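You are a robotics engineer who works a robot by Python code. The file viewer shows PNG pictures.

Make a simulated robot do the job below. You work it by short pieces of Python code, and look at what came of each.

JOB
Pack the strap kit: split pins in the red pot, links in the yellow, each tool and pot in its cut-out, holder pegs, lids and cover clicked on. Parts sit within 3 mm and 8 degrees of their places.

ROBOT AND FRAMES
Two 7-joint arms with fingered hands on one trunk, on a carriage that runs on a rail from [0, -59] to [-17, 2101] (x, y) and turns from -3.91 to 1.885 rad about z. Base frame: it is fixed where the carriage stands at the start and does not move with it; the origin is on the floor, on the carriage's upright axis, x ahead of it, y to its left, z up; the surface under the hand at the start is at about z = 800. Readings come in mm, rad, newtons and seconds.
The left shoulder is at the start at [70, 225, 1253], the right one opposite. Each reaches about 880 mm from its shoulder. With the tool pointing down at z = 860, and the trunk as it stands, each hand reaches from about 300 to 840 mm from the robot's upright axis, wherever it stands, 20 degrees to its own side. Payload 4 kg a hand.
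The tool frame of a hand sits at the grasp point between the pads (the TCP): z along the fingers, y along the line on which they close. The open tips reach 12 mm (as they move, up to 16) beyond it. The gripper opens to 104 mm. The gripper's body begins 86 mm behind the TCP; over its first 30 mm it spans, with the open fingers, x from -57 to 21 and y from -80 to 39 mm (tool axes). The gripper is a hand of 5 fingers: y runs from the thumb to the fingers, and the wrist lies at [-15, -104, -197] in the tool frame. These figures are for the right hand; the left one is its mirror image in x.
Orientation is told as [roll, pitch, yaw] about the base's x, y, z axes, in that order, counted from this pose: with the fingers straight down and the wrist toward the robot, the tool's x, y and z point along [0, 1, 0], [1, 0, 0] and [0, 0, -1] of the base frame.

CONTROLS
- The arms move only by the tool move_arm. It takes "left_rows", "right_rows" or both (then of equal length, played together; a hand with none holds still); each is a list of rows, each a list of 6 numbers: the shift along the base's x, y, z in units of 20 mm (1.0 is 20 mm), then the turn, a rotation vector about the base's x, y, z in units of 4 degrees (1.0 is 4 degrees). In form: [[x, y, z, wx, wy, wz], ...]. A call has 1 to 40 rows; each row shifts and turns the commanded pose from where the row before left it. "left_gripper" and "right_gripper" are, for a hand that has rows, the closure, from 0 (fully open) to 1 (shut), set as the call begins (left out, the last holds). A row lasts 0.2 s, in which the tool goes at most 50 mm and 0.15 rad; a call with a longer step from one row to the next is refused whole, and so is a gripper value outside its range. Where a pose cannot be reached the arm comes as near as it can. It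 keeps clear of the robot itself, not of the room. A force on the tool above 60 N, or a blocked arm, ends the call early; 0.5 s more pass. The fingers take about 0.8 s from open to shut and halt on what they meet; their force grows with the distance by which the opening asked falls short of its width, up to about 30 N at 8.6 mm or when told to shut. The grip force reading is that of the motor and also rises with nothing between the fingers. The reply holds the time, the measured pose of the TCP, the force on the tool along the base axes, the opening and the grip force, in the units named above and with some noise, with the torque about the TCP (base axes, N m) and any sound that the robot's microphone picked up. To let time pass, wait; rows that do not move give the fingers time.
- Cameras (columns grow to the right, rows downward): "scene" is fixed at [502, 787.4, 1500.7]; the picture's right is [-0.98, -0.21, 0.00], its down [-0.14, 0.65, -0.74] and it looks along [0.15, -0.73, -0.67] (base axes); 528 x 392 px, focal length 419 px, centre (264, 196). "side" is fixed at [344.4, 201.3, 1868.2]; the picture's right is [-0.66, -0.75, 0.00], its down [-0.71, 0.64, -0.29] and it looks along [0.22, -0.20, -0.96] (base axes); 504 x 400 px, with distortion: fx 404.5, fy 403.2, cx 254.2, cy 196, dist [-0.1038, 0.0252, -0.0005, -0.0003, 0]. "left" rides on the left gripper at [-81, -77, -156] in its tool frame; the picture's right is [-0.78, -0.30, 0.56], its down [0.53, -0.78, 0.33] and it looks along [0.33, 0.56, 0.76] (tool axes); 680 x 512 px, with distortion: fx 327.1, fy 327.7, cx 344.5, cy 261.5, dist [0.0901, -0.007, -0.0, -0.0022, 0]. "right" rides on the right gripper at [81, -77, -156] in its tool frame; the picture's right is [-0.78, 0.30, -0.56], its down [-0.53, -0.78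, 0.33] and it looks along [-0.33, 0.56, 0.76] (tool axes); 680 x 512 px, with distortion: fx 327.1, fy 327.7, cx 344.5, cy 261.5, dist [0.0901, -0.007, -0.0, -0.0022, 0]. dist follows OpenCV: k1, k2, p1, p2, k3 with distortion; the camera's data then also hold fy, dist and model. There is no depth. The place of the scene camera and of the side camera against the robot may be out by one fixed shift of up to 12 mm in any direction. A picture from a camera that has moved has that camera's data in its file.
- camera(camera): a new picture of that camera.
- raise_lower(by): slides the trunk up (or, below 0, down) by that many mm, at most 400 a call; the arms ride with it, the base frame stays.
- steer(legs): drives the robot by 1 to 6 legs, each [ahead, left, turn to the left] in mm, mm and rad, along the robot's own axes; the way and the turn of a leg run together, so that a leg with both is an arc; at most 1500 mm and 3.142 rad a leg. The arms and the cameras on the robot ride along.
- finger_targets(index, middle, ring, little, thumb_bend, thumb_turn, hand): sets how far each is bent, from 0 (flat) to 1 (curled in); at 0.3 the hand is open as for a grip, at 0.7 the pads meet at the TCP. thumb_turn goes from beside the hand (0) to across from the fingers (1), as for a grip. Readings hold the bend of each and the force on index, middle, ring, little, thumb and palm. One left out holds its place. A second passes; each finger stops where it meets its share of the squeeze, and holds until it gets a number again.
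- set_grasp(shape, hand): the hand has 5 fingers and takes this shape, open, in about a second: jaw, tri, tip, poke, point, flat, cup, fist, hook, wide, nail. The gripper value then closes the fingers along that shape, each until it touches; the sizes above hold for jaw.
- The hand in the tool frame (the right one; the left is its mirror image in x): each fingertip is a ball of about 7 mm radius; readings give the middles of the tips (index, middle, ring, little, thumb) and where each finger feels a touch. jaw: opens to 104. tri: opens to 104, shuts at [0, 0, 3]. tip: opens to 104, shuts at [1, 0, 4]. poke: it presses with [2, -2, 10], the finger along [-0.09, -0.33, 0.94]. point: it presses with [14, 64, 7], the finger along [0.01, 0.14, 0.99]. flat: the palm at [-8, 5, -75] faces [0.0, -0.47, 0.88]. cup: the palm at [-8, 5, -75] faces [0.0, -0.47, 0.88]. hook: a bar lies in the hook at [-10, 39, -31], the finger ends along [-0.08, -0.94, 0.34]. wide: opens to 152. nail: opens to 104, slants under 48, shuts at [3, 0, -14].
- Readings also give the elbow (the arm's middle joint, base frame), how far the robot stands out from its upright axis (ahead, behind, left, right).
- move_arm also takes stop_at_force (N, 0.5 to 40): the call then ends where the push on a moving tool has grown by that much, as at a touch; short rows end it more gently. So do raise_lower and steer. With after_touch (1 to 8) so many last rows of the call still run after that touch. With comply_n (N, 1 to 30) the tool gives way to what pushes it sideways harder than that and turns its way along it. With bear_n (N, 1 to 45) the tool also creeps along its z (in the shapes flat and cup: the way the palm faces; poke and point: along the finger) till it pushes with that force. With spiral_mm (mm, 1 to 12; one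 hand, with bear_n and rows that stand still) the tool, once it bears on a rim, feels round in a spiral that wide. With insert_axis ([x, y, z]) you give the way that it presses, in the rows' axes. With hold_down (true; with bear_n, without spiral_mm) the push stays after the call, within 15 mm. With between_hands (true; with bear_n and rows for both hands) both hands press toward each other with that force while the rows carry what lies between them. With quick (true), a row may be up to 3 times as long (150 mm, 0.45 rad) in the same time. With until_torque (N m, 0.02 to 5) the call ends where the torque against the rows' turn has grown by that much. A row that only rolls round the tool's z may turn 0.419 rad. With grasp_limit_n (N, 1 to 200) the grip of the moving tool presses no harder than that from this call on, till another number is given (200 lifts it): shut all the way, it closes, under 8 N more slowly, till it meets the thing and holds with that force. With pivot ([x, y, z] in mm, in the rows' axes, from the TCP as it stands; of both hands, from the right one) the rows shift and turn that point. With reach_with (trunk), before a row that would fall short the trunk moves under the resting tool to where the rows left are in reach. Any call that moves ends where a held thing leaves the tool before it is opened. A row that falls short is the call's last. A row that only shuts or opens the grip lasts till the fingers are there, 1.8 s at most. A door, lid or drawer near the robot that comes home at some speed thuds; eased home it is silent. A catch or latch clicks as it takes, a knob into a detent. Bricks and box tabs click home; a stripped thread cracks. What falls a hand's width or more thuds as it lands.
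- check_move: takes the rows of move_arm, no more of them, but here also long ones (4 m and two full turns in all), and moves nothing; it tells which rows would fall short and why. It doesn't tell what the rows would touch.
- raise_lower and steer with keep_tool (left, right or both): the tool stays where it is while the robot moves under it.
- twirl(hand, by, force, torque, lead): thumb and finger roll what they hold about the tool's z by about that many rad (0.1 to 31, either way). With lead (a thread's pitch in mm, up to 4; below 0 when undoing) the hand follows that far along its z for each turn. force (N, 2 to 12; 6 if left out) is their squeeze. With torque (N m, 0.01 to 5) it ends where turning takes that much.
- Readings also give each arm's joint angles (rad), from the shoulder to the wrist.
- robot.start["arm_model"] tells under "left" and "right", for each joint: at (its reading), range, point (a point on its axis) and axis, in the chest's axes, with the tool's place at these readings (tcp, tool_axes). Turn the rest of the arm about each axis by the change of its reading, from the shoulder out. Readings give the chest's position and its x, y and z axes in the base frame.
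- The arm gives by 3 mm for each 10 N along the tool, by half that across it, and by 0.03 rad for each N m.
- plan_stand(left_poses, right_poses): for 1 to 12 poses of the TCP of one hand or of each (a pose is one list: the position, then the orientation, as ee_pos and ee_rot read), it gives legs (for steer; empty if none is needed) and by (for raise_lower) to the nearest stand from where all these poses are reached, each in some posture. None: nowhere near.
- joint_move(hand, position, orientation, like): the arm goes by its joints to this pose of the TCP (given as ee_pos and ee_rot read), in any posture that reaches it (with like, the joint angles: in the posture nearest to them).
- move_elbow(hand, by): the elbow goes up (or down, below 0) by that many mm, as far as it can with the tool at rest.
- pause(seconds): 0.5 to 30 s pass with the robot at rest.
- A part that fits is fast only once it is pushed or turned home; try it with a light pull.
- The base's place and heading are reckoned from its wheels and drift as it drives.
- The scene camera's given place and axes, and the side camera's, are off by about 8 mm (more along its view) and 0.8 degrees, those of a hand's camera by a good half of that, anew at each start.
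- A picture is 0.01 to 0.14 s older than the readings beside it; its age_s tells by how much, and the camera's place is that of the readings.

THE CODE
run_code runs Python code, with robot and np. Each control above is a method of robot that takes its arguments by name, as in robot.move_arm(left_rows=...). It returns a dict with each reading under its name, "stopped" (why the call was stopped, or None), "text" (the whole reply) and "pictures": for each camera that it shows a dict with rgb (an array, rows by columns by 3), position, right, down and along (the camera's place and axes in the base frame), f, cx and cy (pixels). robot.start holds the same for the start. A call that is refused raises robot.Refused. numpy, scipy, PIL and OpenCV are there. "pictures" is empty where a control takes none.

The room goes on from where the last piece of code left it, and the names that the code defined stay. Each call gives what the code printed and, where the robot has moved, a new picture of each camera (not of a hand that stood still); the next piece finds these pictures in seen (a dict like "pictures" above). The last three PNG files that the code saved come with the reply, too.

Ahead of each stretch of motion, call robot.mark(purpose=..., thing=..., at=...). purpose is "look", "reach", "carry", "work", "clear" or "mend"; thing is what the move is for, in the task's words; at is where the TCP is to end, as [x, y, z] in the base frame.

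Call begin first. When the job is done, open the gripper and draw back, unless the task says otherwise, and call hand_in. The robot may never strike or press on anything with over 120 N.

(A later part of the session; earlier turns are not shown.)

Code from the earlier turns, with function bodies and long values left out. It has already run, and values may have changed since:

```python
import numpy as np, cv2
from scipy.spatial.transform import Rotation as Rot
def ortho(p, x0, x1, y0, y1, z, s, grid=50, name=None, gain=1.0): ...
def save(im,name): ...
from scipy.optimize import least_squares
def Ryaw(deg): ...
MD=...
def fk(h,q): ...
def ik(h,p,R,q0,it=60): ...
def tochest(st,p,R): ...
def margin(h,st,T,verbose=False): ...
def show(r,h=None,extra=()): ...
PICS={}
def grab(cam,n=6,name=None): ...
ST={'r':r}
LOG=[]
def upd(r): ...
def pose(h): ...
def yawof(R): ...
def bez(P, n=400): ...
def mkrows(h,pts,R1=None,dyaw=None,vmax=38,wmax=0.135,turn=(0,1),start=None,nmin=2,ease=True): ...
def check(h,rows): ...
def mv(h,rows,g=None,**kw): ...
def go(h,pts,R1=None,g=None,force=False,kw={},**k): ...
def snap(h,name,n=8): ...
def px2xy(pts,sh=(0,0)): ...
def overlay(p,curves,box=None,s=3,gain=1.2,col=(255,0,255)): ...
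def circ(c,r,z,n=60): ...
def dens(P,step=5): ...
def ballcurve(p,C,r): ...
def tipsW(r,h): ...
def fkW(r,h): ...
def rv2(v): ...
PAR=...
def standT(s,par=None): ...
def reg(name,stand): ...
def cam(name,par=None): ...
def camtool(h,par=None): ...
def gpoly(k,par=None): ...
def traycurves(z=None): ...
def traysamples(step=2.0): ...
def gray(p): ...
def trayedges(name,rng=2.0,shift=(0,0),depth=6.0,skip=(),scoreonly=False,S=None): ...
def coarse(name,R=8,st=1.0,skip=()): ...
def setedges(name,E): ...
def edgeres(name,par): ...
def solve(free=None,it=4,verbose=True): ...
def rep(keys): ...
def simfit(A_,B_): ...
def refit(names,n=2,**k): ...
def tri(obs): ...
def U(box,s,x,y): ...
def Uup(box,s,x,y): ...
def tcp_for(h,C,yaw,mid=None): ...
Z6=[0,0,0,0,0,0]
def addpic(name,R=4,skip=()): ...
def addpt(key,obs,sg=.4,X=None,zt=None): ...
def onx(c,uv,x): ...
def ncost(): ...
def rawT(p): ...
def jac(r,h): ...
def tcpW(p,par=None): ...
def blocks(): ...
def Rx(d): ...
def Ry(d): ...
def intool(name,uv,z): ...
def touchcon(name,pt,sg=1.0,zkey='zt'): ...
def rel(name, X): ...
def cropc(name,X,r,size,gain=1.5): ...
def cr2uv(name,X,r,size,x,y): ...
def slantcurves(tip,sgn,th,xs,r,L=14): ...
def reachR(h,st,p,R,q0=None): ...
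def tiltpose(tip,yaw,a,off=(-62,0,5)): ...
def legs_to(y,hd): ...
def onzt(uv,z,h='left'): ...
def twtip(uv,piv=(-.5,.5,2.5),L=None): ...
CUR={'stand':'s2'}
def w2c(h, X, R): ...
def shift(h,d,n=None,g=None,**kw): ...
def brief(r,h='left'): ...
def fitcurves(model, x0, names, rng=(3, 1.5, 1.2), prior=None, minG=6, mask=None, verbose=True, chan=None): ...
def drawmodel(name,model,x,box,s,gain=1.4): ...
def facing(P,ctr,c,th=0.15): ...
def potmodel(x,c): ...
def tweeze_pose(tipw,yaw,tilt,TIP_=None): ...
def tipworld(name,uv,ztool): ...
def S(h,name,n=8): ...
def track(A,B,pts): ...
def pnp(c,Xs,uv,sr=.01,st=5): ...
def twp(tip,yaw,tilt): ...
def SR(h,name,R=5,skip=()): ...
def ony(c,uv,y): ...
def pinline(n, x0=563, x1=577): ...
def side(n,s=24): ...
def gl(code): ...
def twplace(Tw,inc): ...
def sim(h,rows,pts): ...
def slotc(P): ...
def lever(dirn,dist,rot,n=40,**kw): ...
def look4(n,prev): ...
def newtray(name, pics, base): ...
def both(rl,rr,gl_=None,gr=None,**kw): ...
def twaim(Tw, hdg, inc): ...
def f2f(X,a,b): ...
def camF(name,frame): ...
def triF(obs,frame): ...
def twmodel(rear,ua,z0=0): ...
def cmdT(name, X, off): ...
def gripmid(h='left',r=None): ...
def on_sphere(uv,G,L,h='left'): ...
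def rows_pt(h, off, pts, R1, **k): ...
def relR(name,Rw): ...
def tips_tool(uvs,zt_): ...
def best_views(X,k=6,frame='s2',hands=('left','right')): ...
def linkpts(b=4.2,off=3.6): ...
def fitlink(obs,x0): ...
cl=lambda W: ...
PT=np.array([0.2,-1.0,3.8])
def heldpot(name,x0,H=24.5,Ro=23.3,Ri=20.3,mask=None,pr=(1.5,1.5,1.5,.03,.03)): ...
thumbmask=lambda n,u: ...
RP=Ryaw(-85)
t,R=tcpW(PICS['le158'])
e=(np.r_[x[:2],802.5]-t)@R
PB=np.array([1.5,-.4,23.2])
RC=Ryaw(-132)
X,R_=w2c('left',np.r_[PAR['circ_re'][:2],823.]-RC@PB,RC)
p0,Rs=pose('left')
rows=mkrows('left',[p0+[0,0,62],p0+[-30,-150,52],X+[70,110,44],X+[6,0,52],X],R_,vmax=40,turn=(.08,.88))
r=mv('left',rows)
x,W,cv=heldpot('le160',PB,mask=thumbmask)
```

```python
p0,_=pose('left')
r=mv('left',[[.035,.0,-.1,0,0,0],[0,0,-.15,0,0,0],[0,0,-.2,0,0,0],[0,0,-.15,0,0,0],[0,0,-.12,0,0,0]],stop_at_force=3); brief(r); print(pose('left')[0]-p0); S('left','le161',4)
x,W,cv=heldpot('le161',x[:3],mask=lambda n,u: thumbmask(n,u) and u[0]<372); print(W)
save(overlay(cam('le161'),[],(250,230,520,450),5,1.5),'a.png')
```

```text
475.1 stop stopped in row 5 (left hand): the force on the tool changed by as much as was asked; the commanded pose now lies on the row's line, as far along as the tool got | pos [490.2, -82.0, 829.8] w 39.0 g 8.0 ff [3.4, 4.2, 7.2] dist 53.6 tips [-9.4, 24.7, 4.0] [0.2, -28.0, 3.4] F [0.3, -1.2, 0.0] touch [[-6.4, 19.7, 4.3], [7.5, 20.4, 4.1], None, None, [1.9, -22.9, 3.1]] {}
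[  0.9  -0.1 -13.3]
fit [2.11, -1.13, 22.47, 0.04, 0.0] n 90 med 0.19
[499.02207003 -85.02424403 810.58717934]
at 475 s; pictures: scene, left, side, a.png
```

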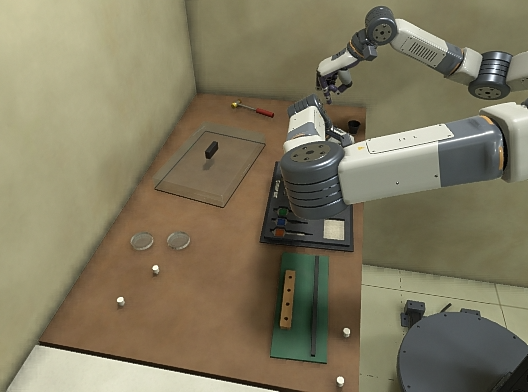

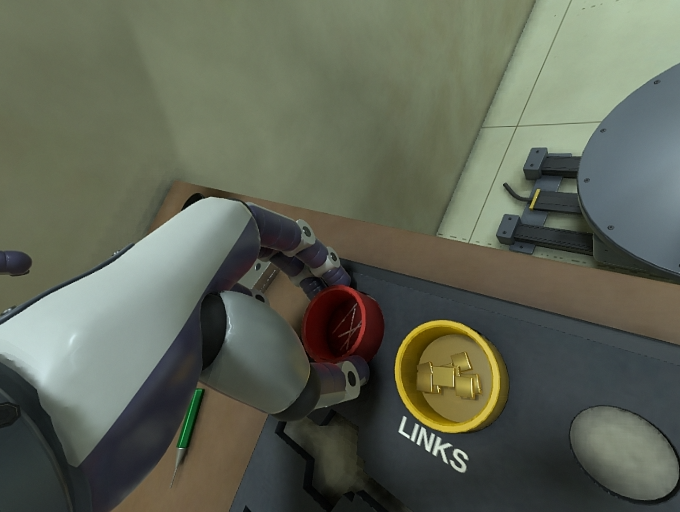

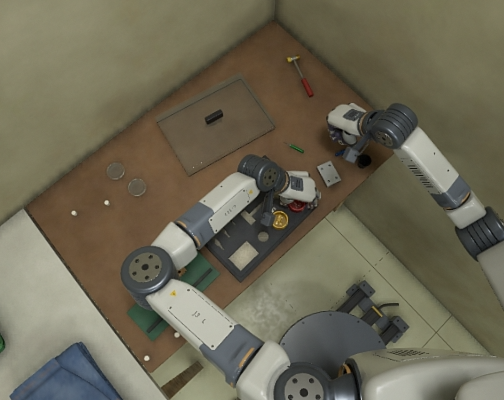

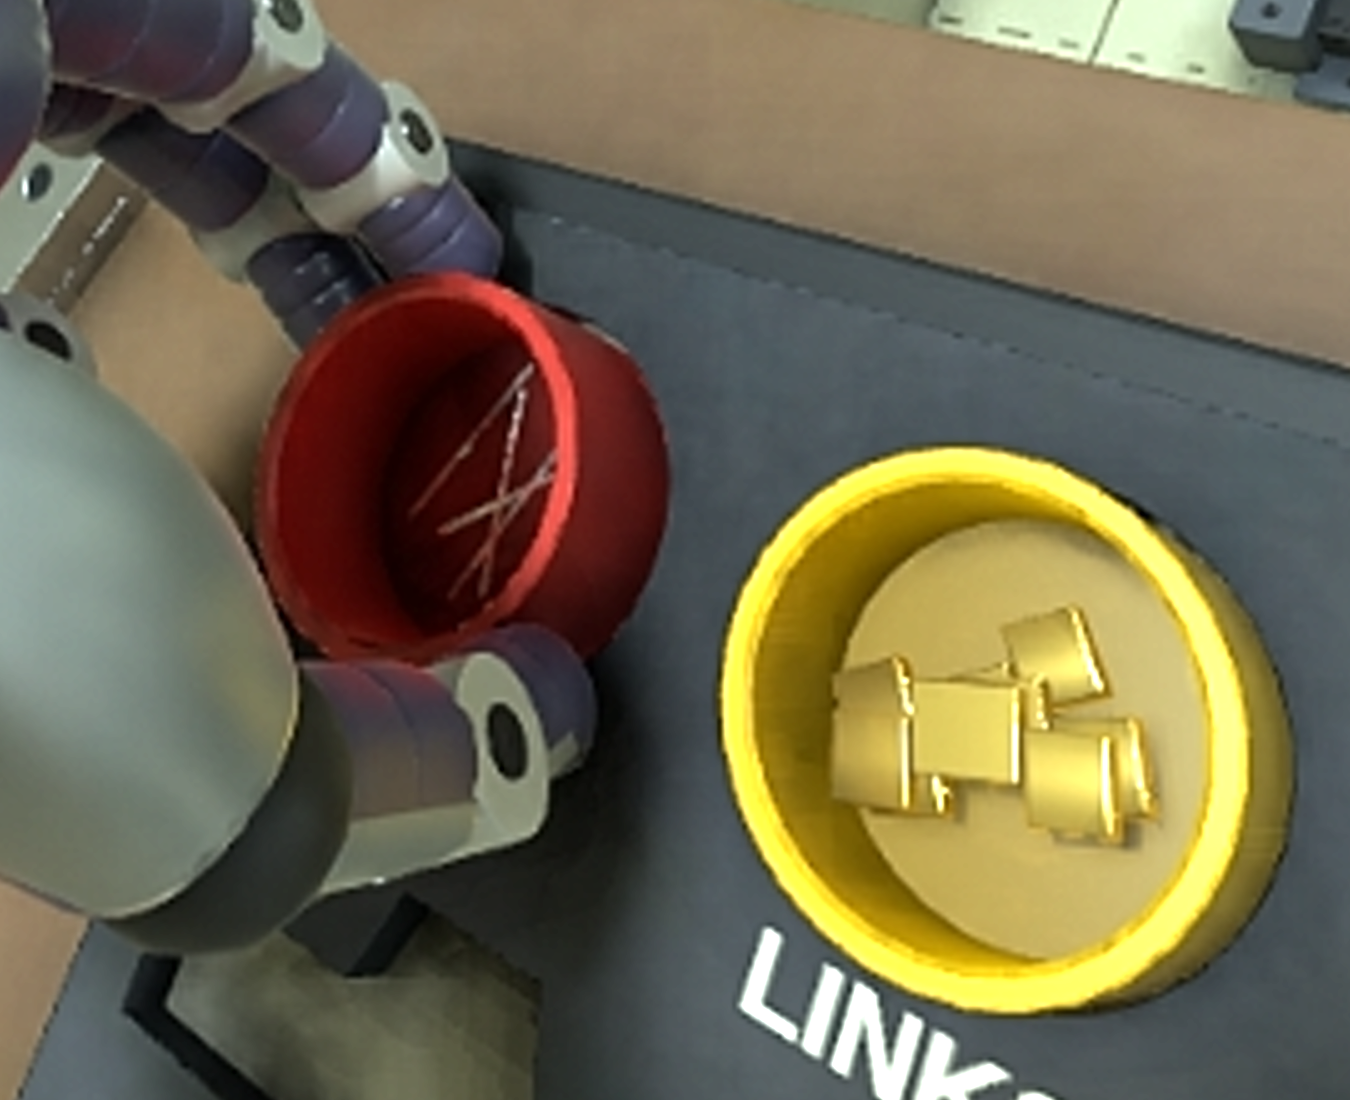

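```python
p0,Rs=pose('left'); robot.mark(purpose='clear',thing='red pot',at=(p0+[0,0,35]).tolist())
r=mv('left',[Z6],1-63/104); brief(r)
print([ (l['t'],l['left_elbow'],l['left_joint angles']) for l in LOG if abs(l['t']-361.1)<.05])
print(r['right_ee_pos'],r['right_elbow'],r['right_joint angles'],MD['right']['rng'].round(2).tolist(), [k for k in r if 'right' not in k and 'left' not in k])
TP={'bl_pick':([518,-295,810],-15),'bl_put':([606,114,818],-87),'or_pick':([583,-352,810],18),'or_put':([604,148,818],-87),'gr_pick':([614,-200,810],-70),'gr_put':([608,80,818],93),
    'ha_pick':([752,-372,813],-111),'ha_put':([556,-57,820],3),'ho_pick':([498,-218,812],76),'ho_put':([482,117,825],3),'lo_pick':([456,-315,825],30),'lo_put':([485,45,832],40)}
q0=r['right_joint angles']
for st in [(110,.3,1200),(110,.6,1200),(60,.3,1200),(60,.6,1200),(60,.6,1250),(0,.6,1200),(60,.9,1200),(0,.9,1200)]:
    print(st,' '.join(f"{k}:{float(m[0]):.2f}/{m[1]}/{int(m[2][1])}" for k,(p,yaw) in TP.items() for m in [reachR('right',st,np.array(p,float),Ryaw(yaw),q0)]))
```

```text
476.4 stop None | pos [490.3, -81.9, 829.4] w 62.7 g 0.0 ff [0.0, 0.0, 0.1] dist 79.3 tips [-9.1, 39.0, 4.4] [0.0, -39.8, 2.7] F [-0.03, -0.17, 0.34] touch None {}
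[(361.1, [435.6, 411.3, 1024.9], [0.241, 1.056, -0.506, 1.093, -0.223, 1.126, 1.145])]
[532.3, -239.7, 939.7] [136.2, -290.2, 1020.0] [1.016, -0.003, -0.82, 1.293, 0.646, -1.382, 0.155] [[-1.15, 2.97], [-0.4, 2.57], [-2.57, 2.57], [0.03, 2.51], [-2.86, 2.86], [-2.01, 2.01], [-3.0, 3.0]] ['stopped', 'text', 't', 'robot x, y, heading', 'stands out', 'chest position', 'chest axes', 'pictures']
(110, 0.3, 1200) bl_pick:0.31/1/-406 bl_put:0.02/6/85 or_pick:0.51/1/-408 or_put:0.02/6/99 gr_pick:0.14/6/-254 gr_put:0.69/6/-211 ha_pick:-0.65/4/-186 ha_put:0.43/4/-324 ho_pick:0.54/1/-409 ho_put:0.31/6/-192 lo_pick:0.14/1/-395 lo_put:0.31/4/-312
(110, 0.6, 1200) bl_pick:0.04/1/-340 bl_put:0.02/6/127 or_pick:0.11/1/-354 or_put:0.02/6/146 gr_pick:0.20/6/-283 gr_put:0.88/4/-246 ha_pick:-2.73/3/-270 ha_put:0.28/4/-343 ho_pick:0.12/1/-353 ho_put:0.17/4/-214 lo_pick:0.03/1/-323 lo_put:0.15/4/-328
(60, 0.3, 1200) bl_pick:0.40/1/-458 bl_put:0.02/2/54 or_pick:0.47/1/-461 or_put:-0.07/2/60 gr_pick:0.07/6/-272 gr_put:0.71/6/-227 ha_pick:-0.44/4/-213 ha_put:0.45/4/-336 ho_pick:0.72/1/-456 ho_put:0.27/6/-193 lo_pick:0.10/1/-452 lo_put:0.34/4/-317
(60, 0.6, 1200) bl_pick:0.04/1/-395 bl_put:0.02/6/103 or_pick:0.07/1/-408 or_put:0.02/6/119 gr_pick:0.10/6/-301 gr_put:0.87/6/-260 ha_pick:-2.61/3/-311 ha_put:0.27/4/-368 ho_pick:0.47/2/-278 ho_put:0.22/6/-209 lo_pick:0.02/1/-370 lo_put:0.16/4/-346
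(60, 0.6, 1250) bl_pick:0.05/1/-399 bl_put:0.02/6/67 or_pick:0.06/1/-409 or_put:0.02/6/84 gr_pick:0.22/6/-297 gr_put:0.96/6/-253 ha_pick:-2.42/3/-298 ha_put:0.38/4/-359 ho_pick:0.66/1/-328 ho_put:0.37/4/-217 lo_pick:-0.17/7/-401 lo_put:0.27/4/-340
(0, 0.6, 1200) bl_pick:0.03/1/-467 bl_put:0.03/6/69 or_pick:0.05/1/-470 or_put:0.02/6/81 gr_pick:0.02/6/-237 gr_put:0.84/6/-273 ha_pick:-2.43/3/-354 ha_put:0.30/4/-379 ho_pick:0.48/2/-344 ho_put:0.17/6/-204 lo_pick:0.02/1/-431 lo_put:0.22/4/-347
(60, 0.9, 1200) bl_pick:0.02/1/-305 bl_put:0.02/6/140 or_pick:0.06/1/-331 or_put:0.02/6/159 gr_pick:0.27/6/-311 gr_put:0.51/1/-267 ha_pick:-4.03/7/-51 ha_put:0.03/1/-339 ho_pick:0.34/2/-333 ho_put:0.08/4/-221 lo_pick:0.02/1/-291 lo_put:0.02/1/-333
(0, 0.9, 1200) bl_pick:0.06/1/-362 bl_put:0.02/6/111 or_pick:0.04/1/-391 or_put:0.02/6/128 gr_pick:0.06/6/-302 gr_put:0.76/4/-289 ha_pick:-3.39/1/-145 ha_put:0.11/1/-375 ho_pick:0.37/2/-391 ho_put:0.16/6/-214 lo_pick:0.02/1/-343 lo_put:0.07/4/-333
at 476 s; pictures: scene, left, side
```

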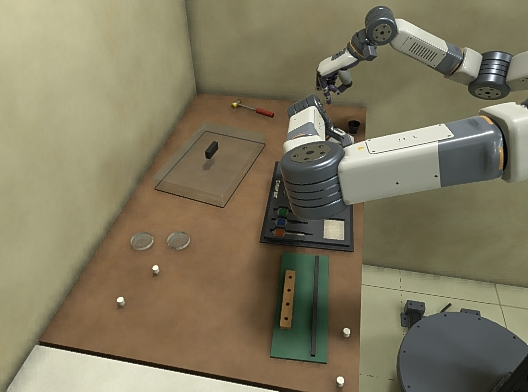

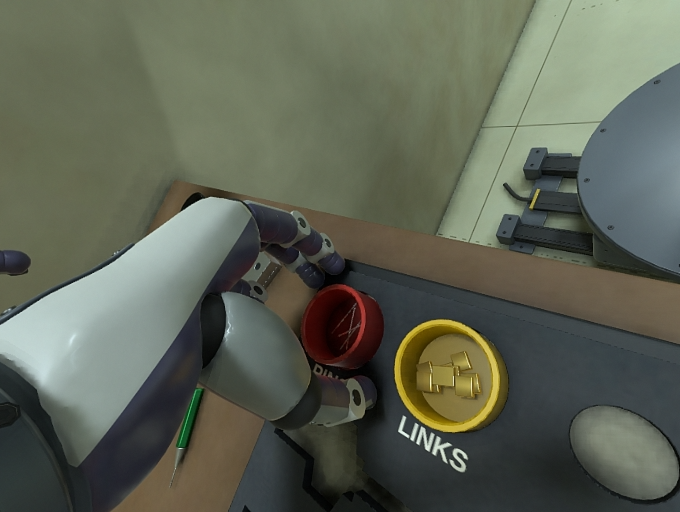

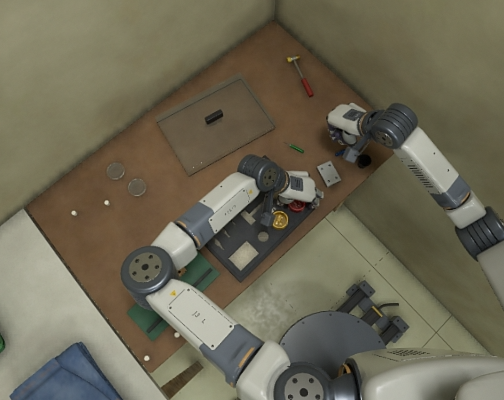

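```python
def post(h,st,p,R,inits=None,wall=-478,n=10,seed=0):
    pc,Rc_,Rz,c=tochest(st,p,R); m=MD[h]['rng'].copy(); m[3,0]=.35; lo,hi=m[:,0],m[:,1]; rs=np.random.RandomState(seed); out=[]
    def res(q):
        pp,RR,pts,_=fk(h,q); W=pts@Rz.T+c; mg=np.minimum(q-lo,hi-q)
        el=W[3]; wr=W[5]
        ob=[max(0,wall+75-el[1])/30,max(0,wall+50-wr[1])/30,max(0,230-np.hypot(*(el[:2]-c[:2])))/30,max(0,900-el[2])/30]
        return np.r_[(pp-pc)/2,Rot.from_matrix(RR@Rc_.T).as_rotvec()*150,.25/(mg+.15),ob]
    for i in range(n):
        q=np.array(inits[i],float) if inits is not None and i<len(inits) else lo+(hi-lo)*rs.uniform(.15,.85,7)
        s=least_squares(res,np.clip(q,lo+.01,hi-.01),bounds=(lo,hi),max_nfev=60)
        if np.abs(s.fun[:6]).max()<1:
            q=s.x; mg=np.minimum(q-lo,hi-q); W=fk(h,q)[2]@Rz.T+c
            if not any(np.abs(q-o[2]).max()<.2 for o in out): out.append((round(float(s.cost),2),round(float(mg.min()),2),q.round(2),W[3].round(),round(float(s.fun[-4:].max()),2)))
    return sorted(out,key=lambda o:o[0])
import time; t0=time.time()
for k in ['bl_pick','bl_put','or_put','gr_put','ha_pick']:
    p,yaw=TP[k]; print(k)
    for o in post('right',(110,.3,1220),np.array(p,float),Ryaw(yaw),[q0],n=8): print('   ',o)
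print(time.time()-t0)
```

```text
bl_pick
    (0.16, 0.56, array([ 0.03,  1.71, -0.89,  1.95,  0.27, -0.61,  1.85]), array([ 244., -405., 1251.]), 0.06)
    (0.17, 0.56, array([-0.45,  0.62,  0.53,  1.95,  0.49, -1.14,  0.43]), array([  96., -311.,  968.]), 0.0)
    (0.31, 0.31, array([ 0.3 , -0.09,  1.13,  1.95,  0.06, -1.46, -0.63]), array([233., -41., 897.]), 0.08)
    (0.55, 0.22, array([1.53, 0.08, 2.25, 1.95, 2.64, 1.11, 1.17]), array([ 467.,  -27., 1193.]), 0.0)
    (0.79, 0.1, array([ 1.33,  1.69, -2.07,  1.95, -2.76,  0.66, -1.55]), array([ 210., -416., 1216.]), 0.43)
    (1.2, 0.09, array([-1.01,  2.34, -0.46,  1.95,  2.77,  0.66,  0.05]), array([ 402., -263., 1327.]), 0.0)
bl_put
    (0.32, 0.36, array([ 1.46,  0.2 , -2.08,  1.11, -1.68,  1.65, -0.36]), array([ 466.,  -35., 1173.]), 0.0)
    (0.53, 0.23, array([ 1.42,  0.22, -2.01,  1.11,  1.4 , -1.69,  2.77]), array([ 465.,  -41., 1163.]), 0.0)
    (1.41, 0.06, array([ 0.64, -0.33,  0.03,  1.11, -0.93, -1.95,  1.75]), array([298.,  82., 973.]), 0.0)
    (1.45, 0.06, array([ 0.64, -0.33,  0.03,  1.11,  2.21,  1.95, -1.39]), array([298.,  82., 973.]), 0.0)
or_put
    (0.36, 0.34, array([ 1.44,  0.1 , -2.07,  1.  , -1.65,  1.66, -0.38]), array([ 459.,   -2., 1167.]), 0.0)
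    (0.55, 0.25, array([ 1.42,  0.12, -2.02,  1.  ,  1.44, -1.69,  2.75]), array([ 458.,   -6., 1159.]), 0.0)
    (1.66, 0.04, array([ 0.69, -0.35, -0.03,  1.  , -0.87, -1.96,  1.86]), array([308.,  91., 986.]), 0.0)
    (1.71, 0.04, array([ 0.69, -0.35, -0.03,  1.  ,  2.27,  1.96, -1.29]), array([307.,  91., 986.]), 0.0)
gr_put
    (0.11, 0.93, array([ 0.84,  0.75, -1.01,  1.35,  1.61, -1.08, -1.01]), array([ 390., -234., 1055.]), 0.0)
    (0.12, 0.9, array([ 1.07,  0.81, -1.4 ,  1.35, -1.3 ,  0.9 ,  2.1 ]), array([ 411., -242., 1104.]), 0.0)
    (0.13, 0.62, array([ 0.6 ,  0.54, -0.48,  1.35,  1.25, -1.38, -1.05]), array([ 355., -189.,  984.]), 0.0)
    (3.04, 0.0, array([ 0.85, -0.4 ,  1.02,  1.35,  2.84,  1.89,  1.18]), array([ 334.,  101., 1017.]), 0.0)
ha_pick
8.045373439788818
at 476 s; pictures: none, as the robot has not moved
```

```python
ql=ST['r']['left_joint angles']; print(ql,ST['r']['left_elbow'])
def show(h,st,k,p=None,R=None,n=6,top=2):
    p_,yaw=TP[k] if k in TP else (p,0); p_=p if p is not None else p_; R=R if R is not None else Ryaw(yaw)
    o=post(h,st,np.array(p_,float),R,[ql if h=='left' else q0],n=n)
    sg=np.sign(ql[5] if h=='left' else q0[5])
    print(h,st,k,'; '.join(f"c{a[0]} m{a[1]} {a[2].tolist()} el{a[3].astype(int).tolist()}" for a in o[:top]))
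for st in [(0,-.7,1190),(-50,-.7,1150),(-50,-1.0,1150)]:
    for k in ['bl_pick','or_pick','ha_pick','ha_put','bl_put']: show('left',st,k,n=5)
```

```text
[1.152, 0.934, -1.48, 1.679, -1.286, 0.942, 2.11] [521.3, 295.4, 1101.5]
left (0, -0.7, 1190) bl_pick c0.18 m0.54 [1.19, 0.48, -1.62, 1.65, 0.57, -1.47, 1.75] el[509, 47, 1075]; c0.21 m0.39 [0.81, 0.4, -1.1, 1.65, 0.25, -1.62, 1.41] el[456, 64, 976]
left (0, -0.7, 1190) or_pick c0.27 m0.47 [1.31, 0.14, -1.71, 0.99, 0.84, -1.54, 2.01] el[466, -63, 1100]; c0.31 m0.32 [1.05, 0.11, -1.18, 0.99, 0.34, -1.69, 1.78] el[439, -53, 1029]
left (0, -0.7, 1190) ha_pick 
left (0, -0.7, 1190) ha_put c0.26 m0.37 [0.98, 1.1, -1.49, 2.14, 0.48, -1.55, 1.91] el[498, 260, 1097]; c0.31 m0.32 [0.39, 0.95, -0.76, 2.14, 0.29, -1.68, 1.58] el[442, 273, 1002]
left (0, -0.7, 1190) bl_put c0.12 m0.79 [0.35, 1.67, -0.99, 1.72, -0.73, 0.58, 1.76] el[421, 384, 1210]
left (-50, -0.7, 1150) bl_pick c0.21 m0.51 [1.33, 0.63, -1.72, 1.88, 0.66, -1.5, 1.82] el[530, 39, 1079]; c0.26 m0.3 [0.85, 0.57, -1.11, 1.88, 0.35, -1.7, 1.45] el[481, 58, 960]
left (-50, -0.7, 1150) or_pick c0.25 m0.45 [1.48, 0.31, -1.87, 1.32, 1.0, -1.56, 2.14] el[505, -69, 1114]; c0.47 m0.2 [0.67, -0.11, -0.36, 1.32, -0.51, -1.81, 1.21] el[342, -101, 898]
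left (-50, -0.7, 1150) ha_pick 
left (-50, -0.7, 1150) ha_put c0.37 m0.23 [0.57, 1.25, -0.96, 2.29, 0.49, -1.59, 1.74] el[461, 271, 1053]; c0.73 m0.19 [-0.96, 2.25, 0.27, 2.29, 0.67, -1.14, 2.41] el[512, 155, 1258]
left (-50, -0.7, 1150) bl_put c0.13 m0.74 [0.44, 1.82, -1.12, 1.72, -0.51, 0.66, 1.57] el[398, 345, 1214]
left (-50, -1.0, 1150) bl_pick c0.26 m0.4 [1.21, 1.06, -1.63, 2.12, 0.6, -1.55, 1.91] el[561, 24, 1084]; c0.34 m0.26 [0.51, 0.91, -0.77, 2.12, 0.35, -1.75, 1.53] el[510, 52, 964]
left (-50, -1.0, 1150) or_pick c0.26 m0.4 [1.51, 0.77, -1.92, 1.64, 0.99, -1.6, 2.3] el[554, -83, 1128]; c0.93 m0.11 [0.53, -0.3, 0.32, 1.64, -0.97, -1.62, 0.81] el[247, -191, 877]
left (-50, -1.0, 1150) ha_pick 
left (-50, -1.0, 1150) ha_put c0.73 m0.08 [0.56, 1.78, -1.26, 2.43, 0.49, -1.29, 2.15] el[499, 213, 1197]; c0.83 m0.08 [-0.67, 0.8, 0.47, 2.43, 0.29, -1.65, 1.3] el[367, 256, 957]
left (-50, -1.0, 1150) bl_put c0.18 m0.47 [0.38, 2.09, -1.62, 1.73, 0.35, 0.71, 0.78] el[453, 225, 1292]; c0.2 m0.44 [0.85, 2.13, -1.8, 1.73, -0.16, 0.69, 1.18] el[411, 280, 1255]
at 476 s; pictures: none, as the robot has not moved
```

```python
for st in [(-40,.65,1190),(20,.65,1150),(250,.2,1230),(350,0,1230)]:
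    for k in (['ha_pick','ha_put','gr_pick','gr_put','bl_pick','or_pick'] if st[0]<100 else ['bl_pick','or_pick','bl_put','or_put']): show('right',st,k,n=5)
```

```text
right (-40, 0.65, 1190) ha_pick c0.21 m0.5 [1.23, 0.35, 1.7, 0.85, 1.15, 1.26, -1.63] el[508, -108, 1083]; c0.23 m0.46 [0.94, 0.39, 1.17, 0.86, -1.36, -1.55, 1.48] el[482, -140, 1014]
right (-40, 0.65, 1190) ha_put c0.27 m0.29 [0.55, 1.27, -1.07, 2.23, 0.39, -1.38, 1.67] el[441, -388, 1094]; c0.28 m0.29 [0.2, 1.16, -0.65, 2.23, 0.35, -1.44, 1.52] el[414, -394, 1050]
right (-40, 0.65, 1190) gr_pick c0.34 m0.33 [1.15, 1.32, -1.65, 1.89, 0.93, -1.68, 2.57] el[463, -378, 1146]; c0.52 m0.16 [0.43, -0.24, 0.8, 1.89, -1.02, -1.57, 0.83] el[274, -32, 893]
right (-40, 0.65, 1190) gr_put c0.1 m0.88 [0.55, 0.84, -0.58, 1.58, 1.34, -1.13, -0.66] el[450, -290, 998]; c0.17 m0.5 [1.07, 1.04, -1.4, 1.57, -1.44, 0.75, 2.5] el[497, -302, 1103]
right (-40, 0.65, 1190) bl_pick c0.42 m0.21 [-0.59, 0.25, 0.77, 2.3, 0.28, -1.37, 0.52] el[117, -356, 911]; c0.48 m0.21 [-0.25, 1.98, -0.97, 2.3, 0.01, -0.9, 2.62] el[417, -406, 1303]
right (-40, 0.65, 1190) or_pick c0.2 m0.6 [-0.5, 0.43, 1.0, 1.92, 0.89, -1.28, -0.31] el[180, -385, 921]; c0.31 m0.33 [2.34, 0.92, 2.23, 1.92, 2.06, 0.78, 0.33] el[479, -310, 1315]
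right (20, 0.65, 1150) ha_pick c0.21 m0.49 [1.29, 0.47, 1.7, 0.84, 1.12, 1.25, -1.73] el[520, -83, 1066]; c0.23 m0.48 [0.99, 0.5, 1.21, 0.84, -1.4, -1.52, 1.37] el[496, -112, 998]
right (20, 0.65, 1150) ha_put c0.4 m0.17 [0.45, 1.55, -0.96, 2.34, 0.49, -1.23, 1.69] el[414, -374, 1132]; c0.42 m0.17 [-0.37, 1.36, -0.05, 2.34, 0.48, -1.32, 1.5] el[386, -386, 1075]
right (20, 0.65, 1150) gr_pick c0.31 m0.34 [0.9, 1.52, -1.33, 1.97, 0.92, -1.67, 2.42] el[422, -367, 1130]; c0.36 m0.42 [-0.72, 1.84, 0.09, 1.97, 1.1, -1.42, 2.58] el[451, -330, 1207]
right (20, 0.65, 1150) gr_put c0.11 m0.82 [0.46, 1.02, -0.48, 1.7, 1.48, -1.15, -0.68] el[443, -284, 992]; c0.16 m0.56 [0.97, 1.22, -1.22, 1.7, -1.39, 0.84, 2.44] el[472, -296, 1079]
right (20, 0.65, 1150) bl_pick c0.39 m0.23 [0.51, 2.11, -1.58, 2.28, 0.09, -0.67, 2.27] el[314, -404, 1287]; c0.41 m0.23 [-0.69, 0.33, 1.0, 2.28, 0.52, -1.38, 0.45] el[116, -335, 899]
right (20, 0.65, 1150) or_pick c0.18 m0.48 [0.49, 2.08, -1.6, 1.83, 1.29, 0.16, 0.58] el[322, -403, 1281]; c0.2 m0.61 [-0.54, 0.51, 1.17, 1.84, 1.02, -1.37, -0.41] el[190, -348, 900]
right (250, 0.2, 1230) bl_pick c0.1 m0.93 [0.18, 1.63, -0.99, 1.56, 0.7, -0.27, 1.26] el[189, -288, 1236]; c0.12 m0.82 [-0.33, 0.78, 0.54, 1.56, 0.77, -0.98, 0.1] el[101, -210, 1003]
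right (250, 0.2, 1230) or_pick c0.16 m0.46 [0.21, 0.95, 0.31, 0.81, 1.31, -1.11, -1.02] el[226, -218, 1045]; c0.16 m0.46 [0.18, 1.13, -0.1, 0.81, 1.73, -0.92, -1.01] el[217, -247, 1088]
right (250, 0.2, 1230) bl_put c0.4 m0.32 [1.38, 0.45, -1.94, 1.3, 1.21, -1.66, 2.68] el[438, -25, 1164]; c0.7 m0.15 [0.53, -0.23, 0.08, 1.3, -0.91, -1.85, 1.52] el[277, 154, 954]
right (250, 0.2, 1230) or_put c0.43 m0.3 [1.39, 0.36, -1.96, 1.25, 1.25, -1.67, 2.7] el[443, 4, 1164]; c0.83 m0.13 [0.55, -0.26, 0.02, 1.25, -0.91, -1.88, 1.59] el[280, 166, 960]
right (350, 0, 1230) bl_pick c0.09 m0.78 [0.2, 1.08, -0.21, 1.13, 1.16, -0.74, -0.05] el[119, -173, 1074]; c0.1 m0.78 [0.19, 0.87, 0.15, 1.13, 0.92, -0.94, -0.21] el[128, -137, 1021]
right (350, 0, 1230) or_pick 
right (350, 0, 1230) bl_put c0.3 m0.4 [1.36, 0.39, -1.9, 1.19, 1.09, -1.61, 2.46] el[381, 15, 1155]; c0.49 m0.21 [0.59, -0.15, -0.07, 1.19, -0.75, -1.79, 1.49] el[272, 177, 963]
right (350, 0, 1230) or_put c0.33 m0.38 [1.37, 0.31, -1.92, 1.16, 1.13, -1.62, 2.5] el[389, 40, 1156]; c0.58 m0.18 [0.6, -0.18, -0.13, 1.16, -0.74, -1.83, 1.55] el[273, 190, 966]
at 476 s; pictures: none, as the robot has not moved
```

```python
for st in [(40,.7,1191),(40,.8,1191),(10,.7,1191)]:
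    for k in ['ha_pick','ha_put','gr_pick','gr_put']: show('right',st,k,n=5)
for st in [(200,.25,1191)]:
    for k in ['gr_pick','gr_put','or_pick','or_put','ho_pick','ho_put','lo_pick','lo_put']: show('right',st,k,n=4)
```

```text
right (40, 0.7, 1191) ha_pick c0.24 m0.37 [1.13, 0.6, 1.69, 0.72, 1.27, 1.25, -1.71] el[518, -89, 1074]; c0.26 m0.37 [1.08, 1.29, -1.6, 0.72, -1.85, 1.47, -0.98] el[481, -269, 1137]
right (40, 0.7, 1191) ha_put c0.33 m0.22 [0.4, 1.63, -1.13, 2.29, 0.33, -1.08, 1.86] el[423, -343, 1195]; c0.37 m0.22 [-0.54, 0.79, 0.29, 2.29, 0.3, -1.36, 0.99] el[276, -342, 979]
right (40, 0.7, 1191) gr_pick c0.25 m0.52 [0.4, 1.58, -1.01, 1.93, 0.89, -1.49, 2.49] el[428, -338, 1184]; c0.35 m0.25 [0.5, -0.15, 1.11, 1.93, -0.93, -1.44, 0.59] el[306, 49, 898]
right (40, 0.7, 1191) gr_put c0.11 m0.83 [0.24, 1.08, -0.36, 1.69, 1.52, -1.05, -0.78] el[433, -277, 1033]; c0.14 m0.69 [0.9, 1.31, -1.29, 1.69, -1.29, 0.71, 2.31] el[472, -279, 1129]
right (40, 0.8, 1191) ha_pick c0.22 m0.41 [1.07, 0.7, 1.74, 0.76, 1.32, 1.23, -1.77] el[527, -74, 1068]; c0.23 m0.41 [0.8, 0.7, 1.38, 0.76, -1.3, -1.45, 1.38] el[503, -100, 1021]
right (40, 0.8, 1191) ha_put c0.39 m0.19 [0.35, 1.77, -1.22, 2.33, 0.24, -1.0, 2.06] el[444, -309, 1239]; c0.44 m0.19 [-0.56, 0.46, 0.54, 2.33, 0.27, -1.4, 0.68] el[223, -283, 928]
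right (40, 0.8, 1191) gr_pick c0.26 m0.45 [0.68, 1.72, -1.4, 1.96, 0.93, -1.37, 2.55] el[441, -315, 1218]; c0.28 m0.39 [1.44, -0.01, 2.06, 1.96, -1.21, -0.53, -0.05] el[454, 165, 1136]
right (40, 0.8, 1191) gr_put c0.12 m0.77 [-0.1, 1.15, -0.06, 1.74, 1.57, -0.99, -0.79] el[437, -278, 1050]; c0.14 m0.74 [0.6, 1.46, -1.06, 1.74, -1.22, 0.64, 2.26] el[478, -272, 1151]
right (10, 0.7, 1191) ha_pick c0.21 m0.45 [1.17, 0.52, 1.7, 0.8, 1.22, 1.24, -1.7] el[518, -90, 1076]; c0.23 m0.45 [0.84, 0.55, 1.17, 0.8, -1.22, -1.53, 1.44] el[488, -128, 1011]
right (10, 0.7, 1191) ha_put c0.32 m0.23 [0.35, 1.52, -1.0, 2.29, 0.36, -1.19, 1.81] el[433, -362, 1163]; c0.34 m0.23 [-0.46, 1.22, -0.03, 2.29, 0.34, -1.3, 1.47] el[377, -383, 1077]
right (10, 0.7, 1191) gr_pick c0.28 m0.42 [0.58, 1.51, -1.13, 1.93, 0.88, -1.58, 2.5] el[438, -357, 1163]; c0.4 m0.21 [0.48, -0.19, 1.03, 1.93, -0.97, -1.47, 0.66] el[294, 26, 897]
right (10, 0.7, 1191) gr_put c0.11 m0.85 [0.31, 0.98, -0.37, 1.67, 1.42, -1.11, -0.73] el[436, -280, 1010]; c0.15 m0.6 [0.91, 1.24, -1.27, 1.67, -1.37, 0.73, 2.4] el[482, -290, 1116]
right (200, 0.25, 1191) gr_pick c0.16 m0.53 [0.96, 1.21, -1.33, 1.59, 0.73, -1.48, 2.0] el[312, -273, 1115]; c0.22 m0.41 [0.49, 0.01, 0.66, 1.59, -0.73, -1.48, 0.67] el[294, 28, 899]
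right (200, 0.25, 1191) gr_put c0.12 m0.8 [0.81, 0.85, -0.89, 1.37, 1.67, -1.21, -1.13] el[357, -193, 1037]; c0.12 m0.99 [1.09, 0.93, -1.36, 1.37, -1.21, 1.01, 1.96] el[376, -205, 1093]
right (200, 0.25, 1191) or_pick c0.12 m0.83 [-0.06, 0.93, 0.52, 1.18, 1.24, -1.16, -0.76] el[195, -269, 994]; c0.12 m0.83 [-0.21, 1.09, 0.35, 1.18, 1.5, -0.97, -0.71] el[185, -300, 1041]
right (200, 0.25, 1191) or_put c0.51 m0.24 [1.51, 0.32, -2.05, 1.27, 1.42, -1.68, 2.76] el[461, -5, 1163]; c1.49 m0.06 [0.6, -0.34, 0.07, 1.27, -1.01, -1.95, 1.57] el[287, 157, 938]
right (200, 0.25, 1191) ho_pick c0.1 m0.98 [0.41, 1.59, -1.0, 1.45, -0.67, 0.92, 1.42] el[220, -327, 1186]; c0.15 m0.68 [-0.35, 1.13, 0.31, 1.45, 1.81, -1.32, -1.43] el[170, -309, 1054]
right (200, 0.25, 1191) ho_put c0.3 m0.27 [0.9, 0.97, -1.44, 2.25, 0.36, -1.44, 1.55] el[349, -220, 1063]; c0.31 m0.27 [0.53, 0.89, -1.01, 2.25, 0.28, -1.52, 1.32] el[305, -215, 999]
right (200, 0.25, 1191) lo_pick c0.12 m0.68 [0.23, 1.89, -1.25, 1.61, 0.26, 0.43, 1.19] el[189, -323, 1279]; c0.17 m0.65 [-0.5, 0.74, 0.9, 1.62, 1.35, -1.34, -0.88] el[80, -260, 974]
right (200, 0.25, 1191) lo_put c0.21 m0.32 [0.12, 1.19, -0.51, 2.2, 0.81, -0.9, 0.41] el[232, -295, 1060]; c0.21 m0.32 [0.42, 1.31, -0.87, 2.2, 0.78, -0.79, 0.55] el[254, -302, 1101]
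at 476 s; pictures: none, as the robot has not moved
```

```python
p0,Rs=pose('left'); Xr=np.array([500,90,960.])
robot.mark(purpose='clear',thing='red pot',at=Xr.tolist())
r=go('left',[p0+[0,0,80],p0+[0,60,120],Xr],Ryaw(-112),vmax=42); brief(r); SR('left','le162',skip=('ye','re','tw'))
save(overlay(cam('le162'),traycurves(),None,2,1.3),'a.png')
robot.mark(purpose='reach',thing='hammer',at=[752,-372,813])
r=upd(robot.steer(legs=[[0,0,1.365]],keep_tool='right')); print(r['stopped'],r['robot x, y, heading'],r['right_ee_pos'],r['right_elbow'],r['right_joint angles'],r['left_ee_pos'],r['left_elbow'])
```

```text
478.5 stop None | pos [499.5, 91.2, 961.8] w 62.7 g 0.3 ff [0.0, 0.1, 0.0] dist 78.7 tips [-9.1, 39.0, 4.4] [-0.3, -39.2, 3.7] F [0.9, 0.7, 0.2] touch None {}
le162 coarse [40.1  1.  -1.5] 255
le162 coarse [39.4 -0.5 -0.5] 255
le162 [-1.8045e+00  8.6490e-01  7.8780e-01  2.7000e-03 -8.0000e-04 -3.1000e-03]
None [-1.5, 111.3, 0.024] [530.7, -241.8, 939.7] [170.5, -390.0, 1008.0] [0.365, 0.953, -0.171, 2.012, 0.815, -1.466, 0.475] [380.3, 432.0, 962.8] [72.4, 674.5, 1190.9]
at 485 s; pictures: scene, left, side, a.png
```

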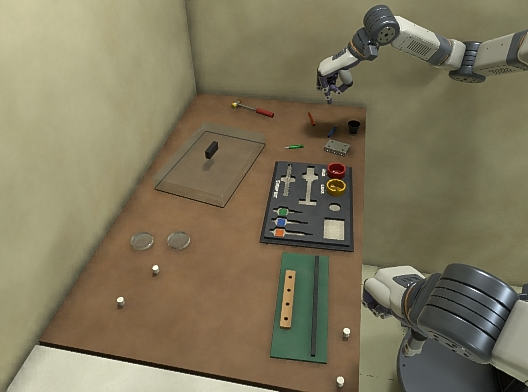

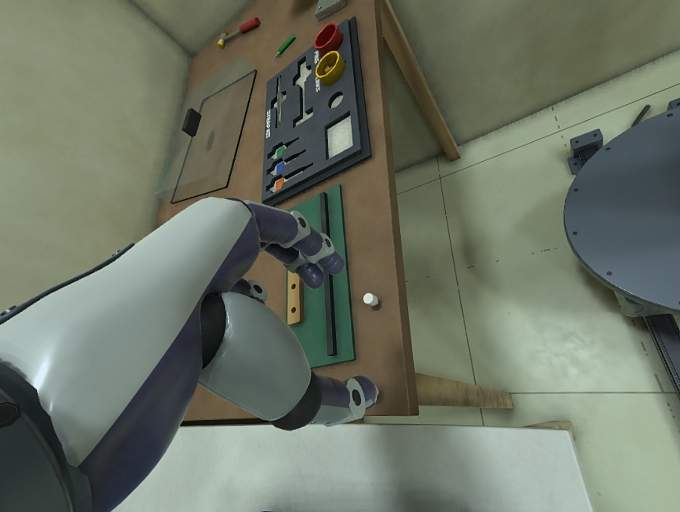

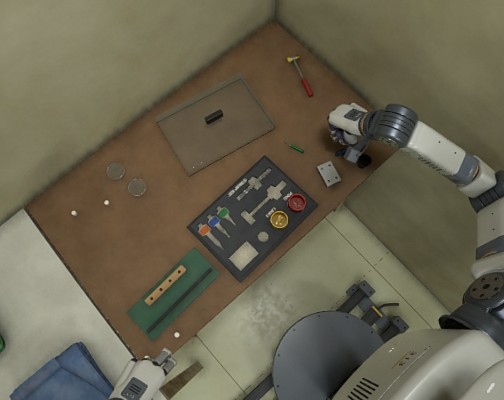

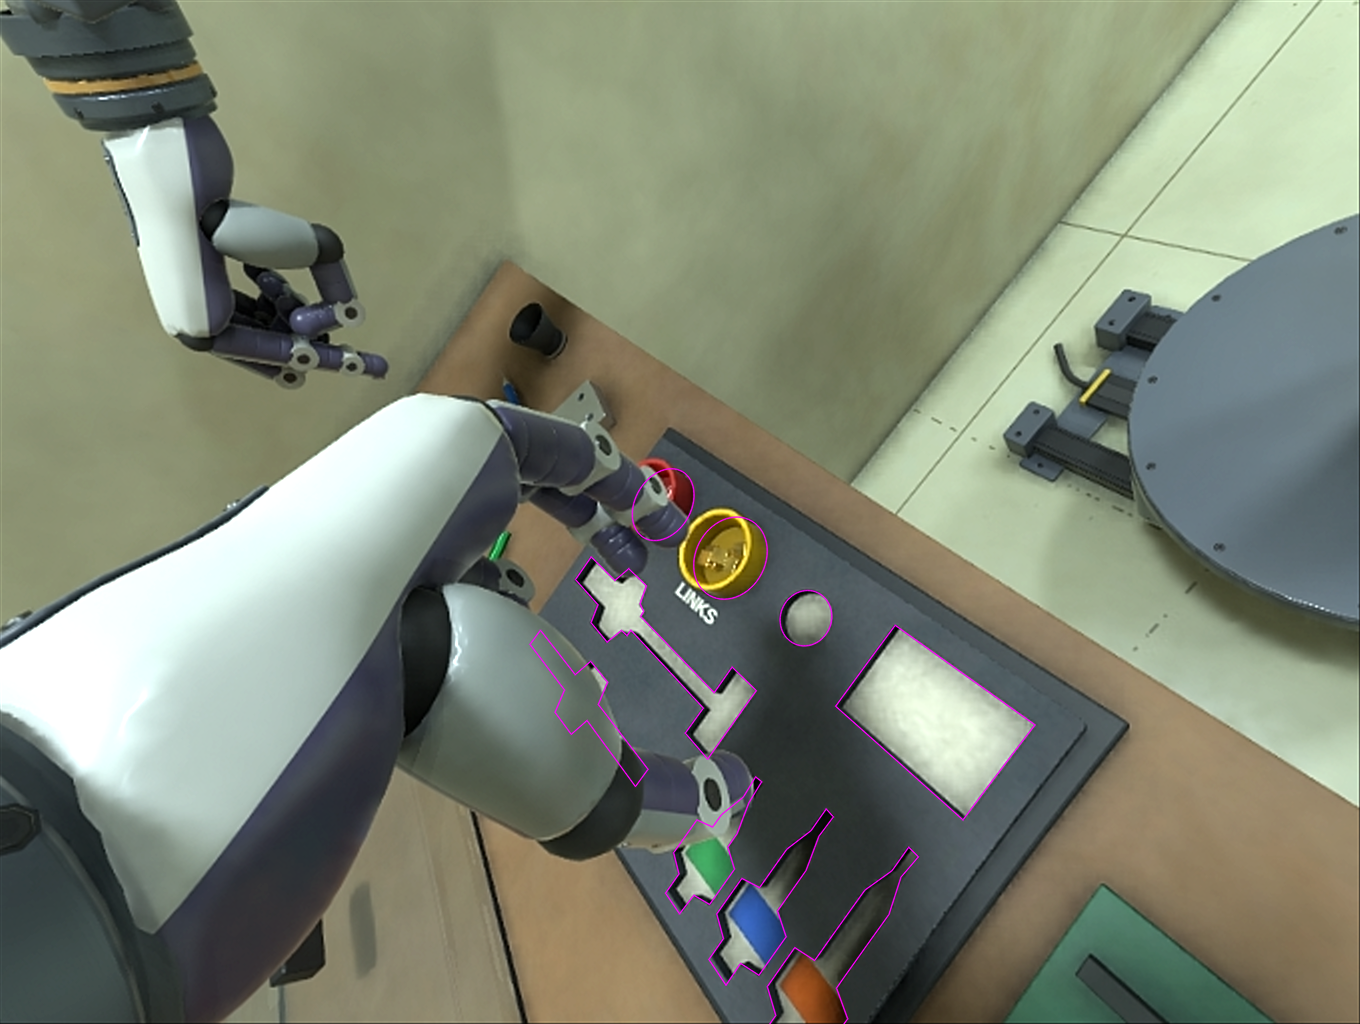

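```python
print(r['text'][:1800])
```

```text
t: 485.0
left_ee_pos: [380.3, 432.0, 962.8]
left_ee_rot: [0.0, 0.001, -1.221]
left_ft_force: [-0.5, -0.1, 0.7]
left_moment: [0.0, 0.0, 0.02]
left_gripper_width: 62.7
left_grasp_force: 0.1
left_shape: tri
left_bend: [0.46, 0.46, 0.95, 0.96, 0.46, 1.0]
left_finger forces: [0.0, 0.0, 0.0, 0.0, 0.1, 0.0]
left_fingertips: [[-9.1, 39.0, 4.4], [9.1, 37.4, 3.9], [25.4, -7.6, -56.0], [35.7, -8.1, -62.0], [-0.3, -39.2, 3.7]]
left_joint angles: [1.257, 1.587, -1.358, 2.124, -1.147, 1.014, 2.283]
left_elbow: [72.4, 674.5, 1190.9]
right_ee_pos: [530.7, -241.8, 939.7]
right_ee_rot: [-0.002, 0.022, -0.002]
right_ft_force: [0.4, -0.8, 0.9]
right_moment: [0.02, 0.0, 0.03]
right_gripper_width: 0.0
right_grasp_force: 0.0
right_shape: poke
right_bend: [0.71, 0.93, 0.95, 0.96, 1.0, 1.0]
right_finger forces: [0.0, 0.1, 0.1, 0.2, 0.1, 0.0]
right_fingertips: [[3.1, 2.0, 2.6], [-9.6, -3.1, -46.7], [-24.8, -6.6, -54.9], [-37.9, -8.7, -61.5], [6.1, -3.1, -40.6]]
right_joint angles: [0.365, 0.953, -0.171, 2.012, 0.815, -1.466, 0.475]
right_elbow: [170.5, -390.0, 1008.0]
trunk travel left (down, up): [-684.0, 256.0]
robot x, y, heading: [-1.5, 111.3, 0.024]
stands out: [568.0, 228.0, 2213.0, 580.0]
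chest position: [-0.6, 108.0, 1188.7]
chest axes: [[0.9998, 0.0211, 0.0], [-0.0211, 0.9998, 0.0], [0.0, 0.0, 1.0]]
cut short: leg 1
at 485 s; pictures: none, as the robot has not moved
```

```python
r=upd(robot.steer(legs=[[0,0,.64]],keep_tool='right')); print(r['stopped'],r['robot x, y, heading'],r['right_ee_pos'],r['right_elbow'],r['right_joint angles'],r['left_ee_pos'],r['left_elbow'],r['stands out'],r['text'][-200:])
```

```text
None [-1.3, 108.5, 0.665] [531.7, -239.9, 940.0] [163.0, -282.8, 967.4] [-0.709, 0.515, 1.34, 2.201, 0.96, -1.548, 0.134] [109.4, 597.1, 961.6] [-283.4, 607.7, 1188.1] [1449.0, 337.0, 1829.0, 668.0] 
robot x, y, heading: [-1.3, 108.5, 0.665]
stands out: [1449.0, 337.0, 1829.0, 668.0]
chest position: [-1.1, 109.9, 1187.3]
chest axes: [[0.7874, 0.6164, 0.0], [-0.6164, 0.7874, 0.0], [0.0, 0.0, 1.0]]
at 491 s; pictures: scene, left, side
```

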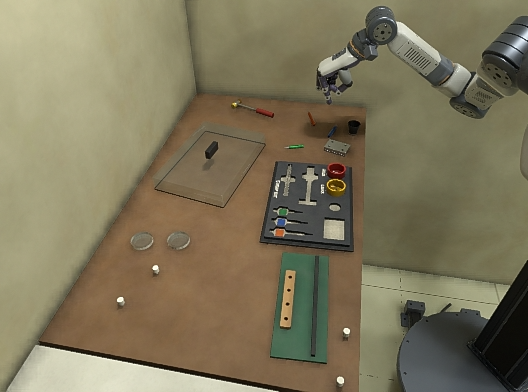

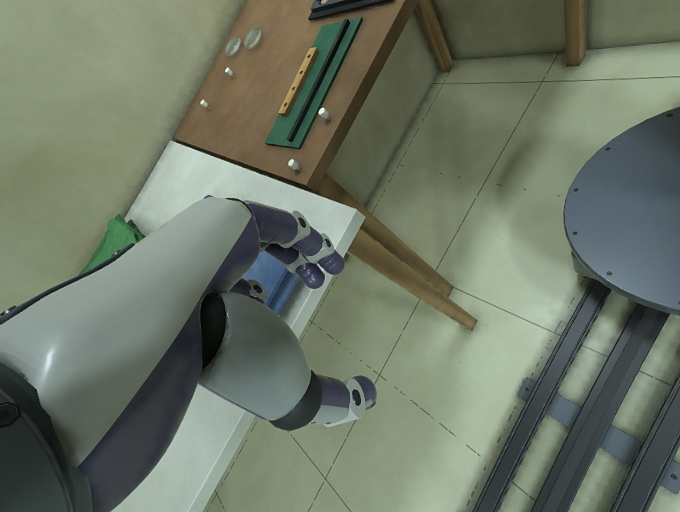

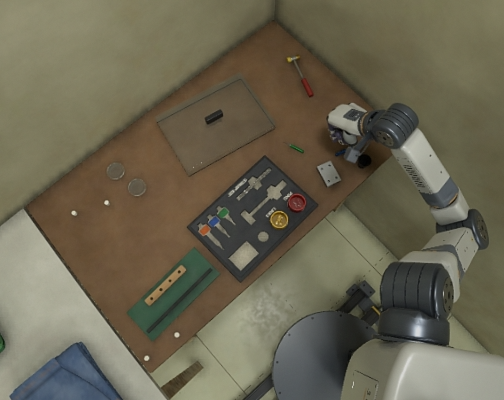

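```python
CUR['stand']='s2'
grab('scene',12,'sc15'); reg('sc15','s2'); grab('side',12,'si15'); reg('si15','s2'); S('right','ri8',8)
save(np.hstack([ortho(cam('si15'),420,900,-470,-130,807,2.4,grid=50,gain=1.3),ortho(cam('ri8'),420,900,-470,-130,807,2.4,grid=50,gain=1.3)]),'a.png')
save(overlay(cam('ri8'),[],None,2,1.3),'b.png')
p0,Rs=pose('right')
for y in ([752,-372,813],):
    rows=mkrows('right',[[752,-372,880],y],Ryaw(-111)); print(check('right',rows)[:600])
```

```text
every row is in reach
right fingertips at the last pose, as now bent (base frame): [[755.0, -375.0, 810.0], [746.0, -367.0, 860.0], [732.0, -357.0, 868.0], [720.0, -352.0, 875.0], [760.0, -372.0, 854.0]]
at 491 s; pictures: scene, side, a.png, b.png
```

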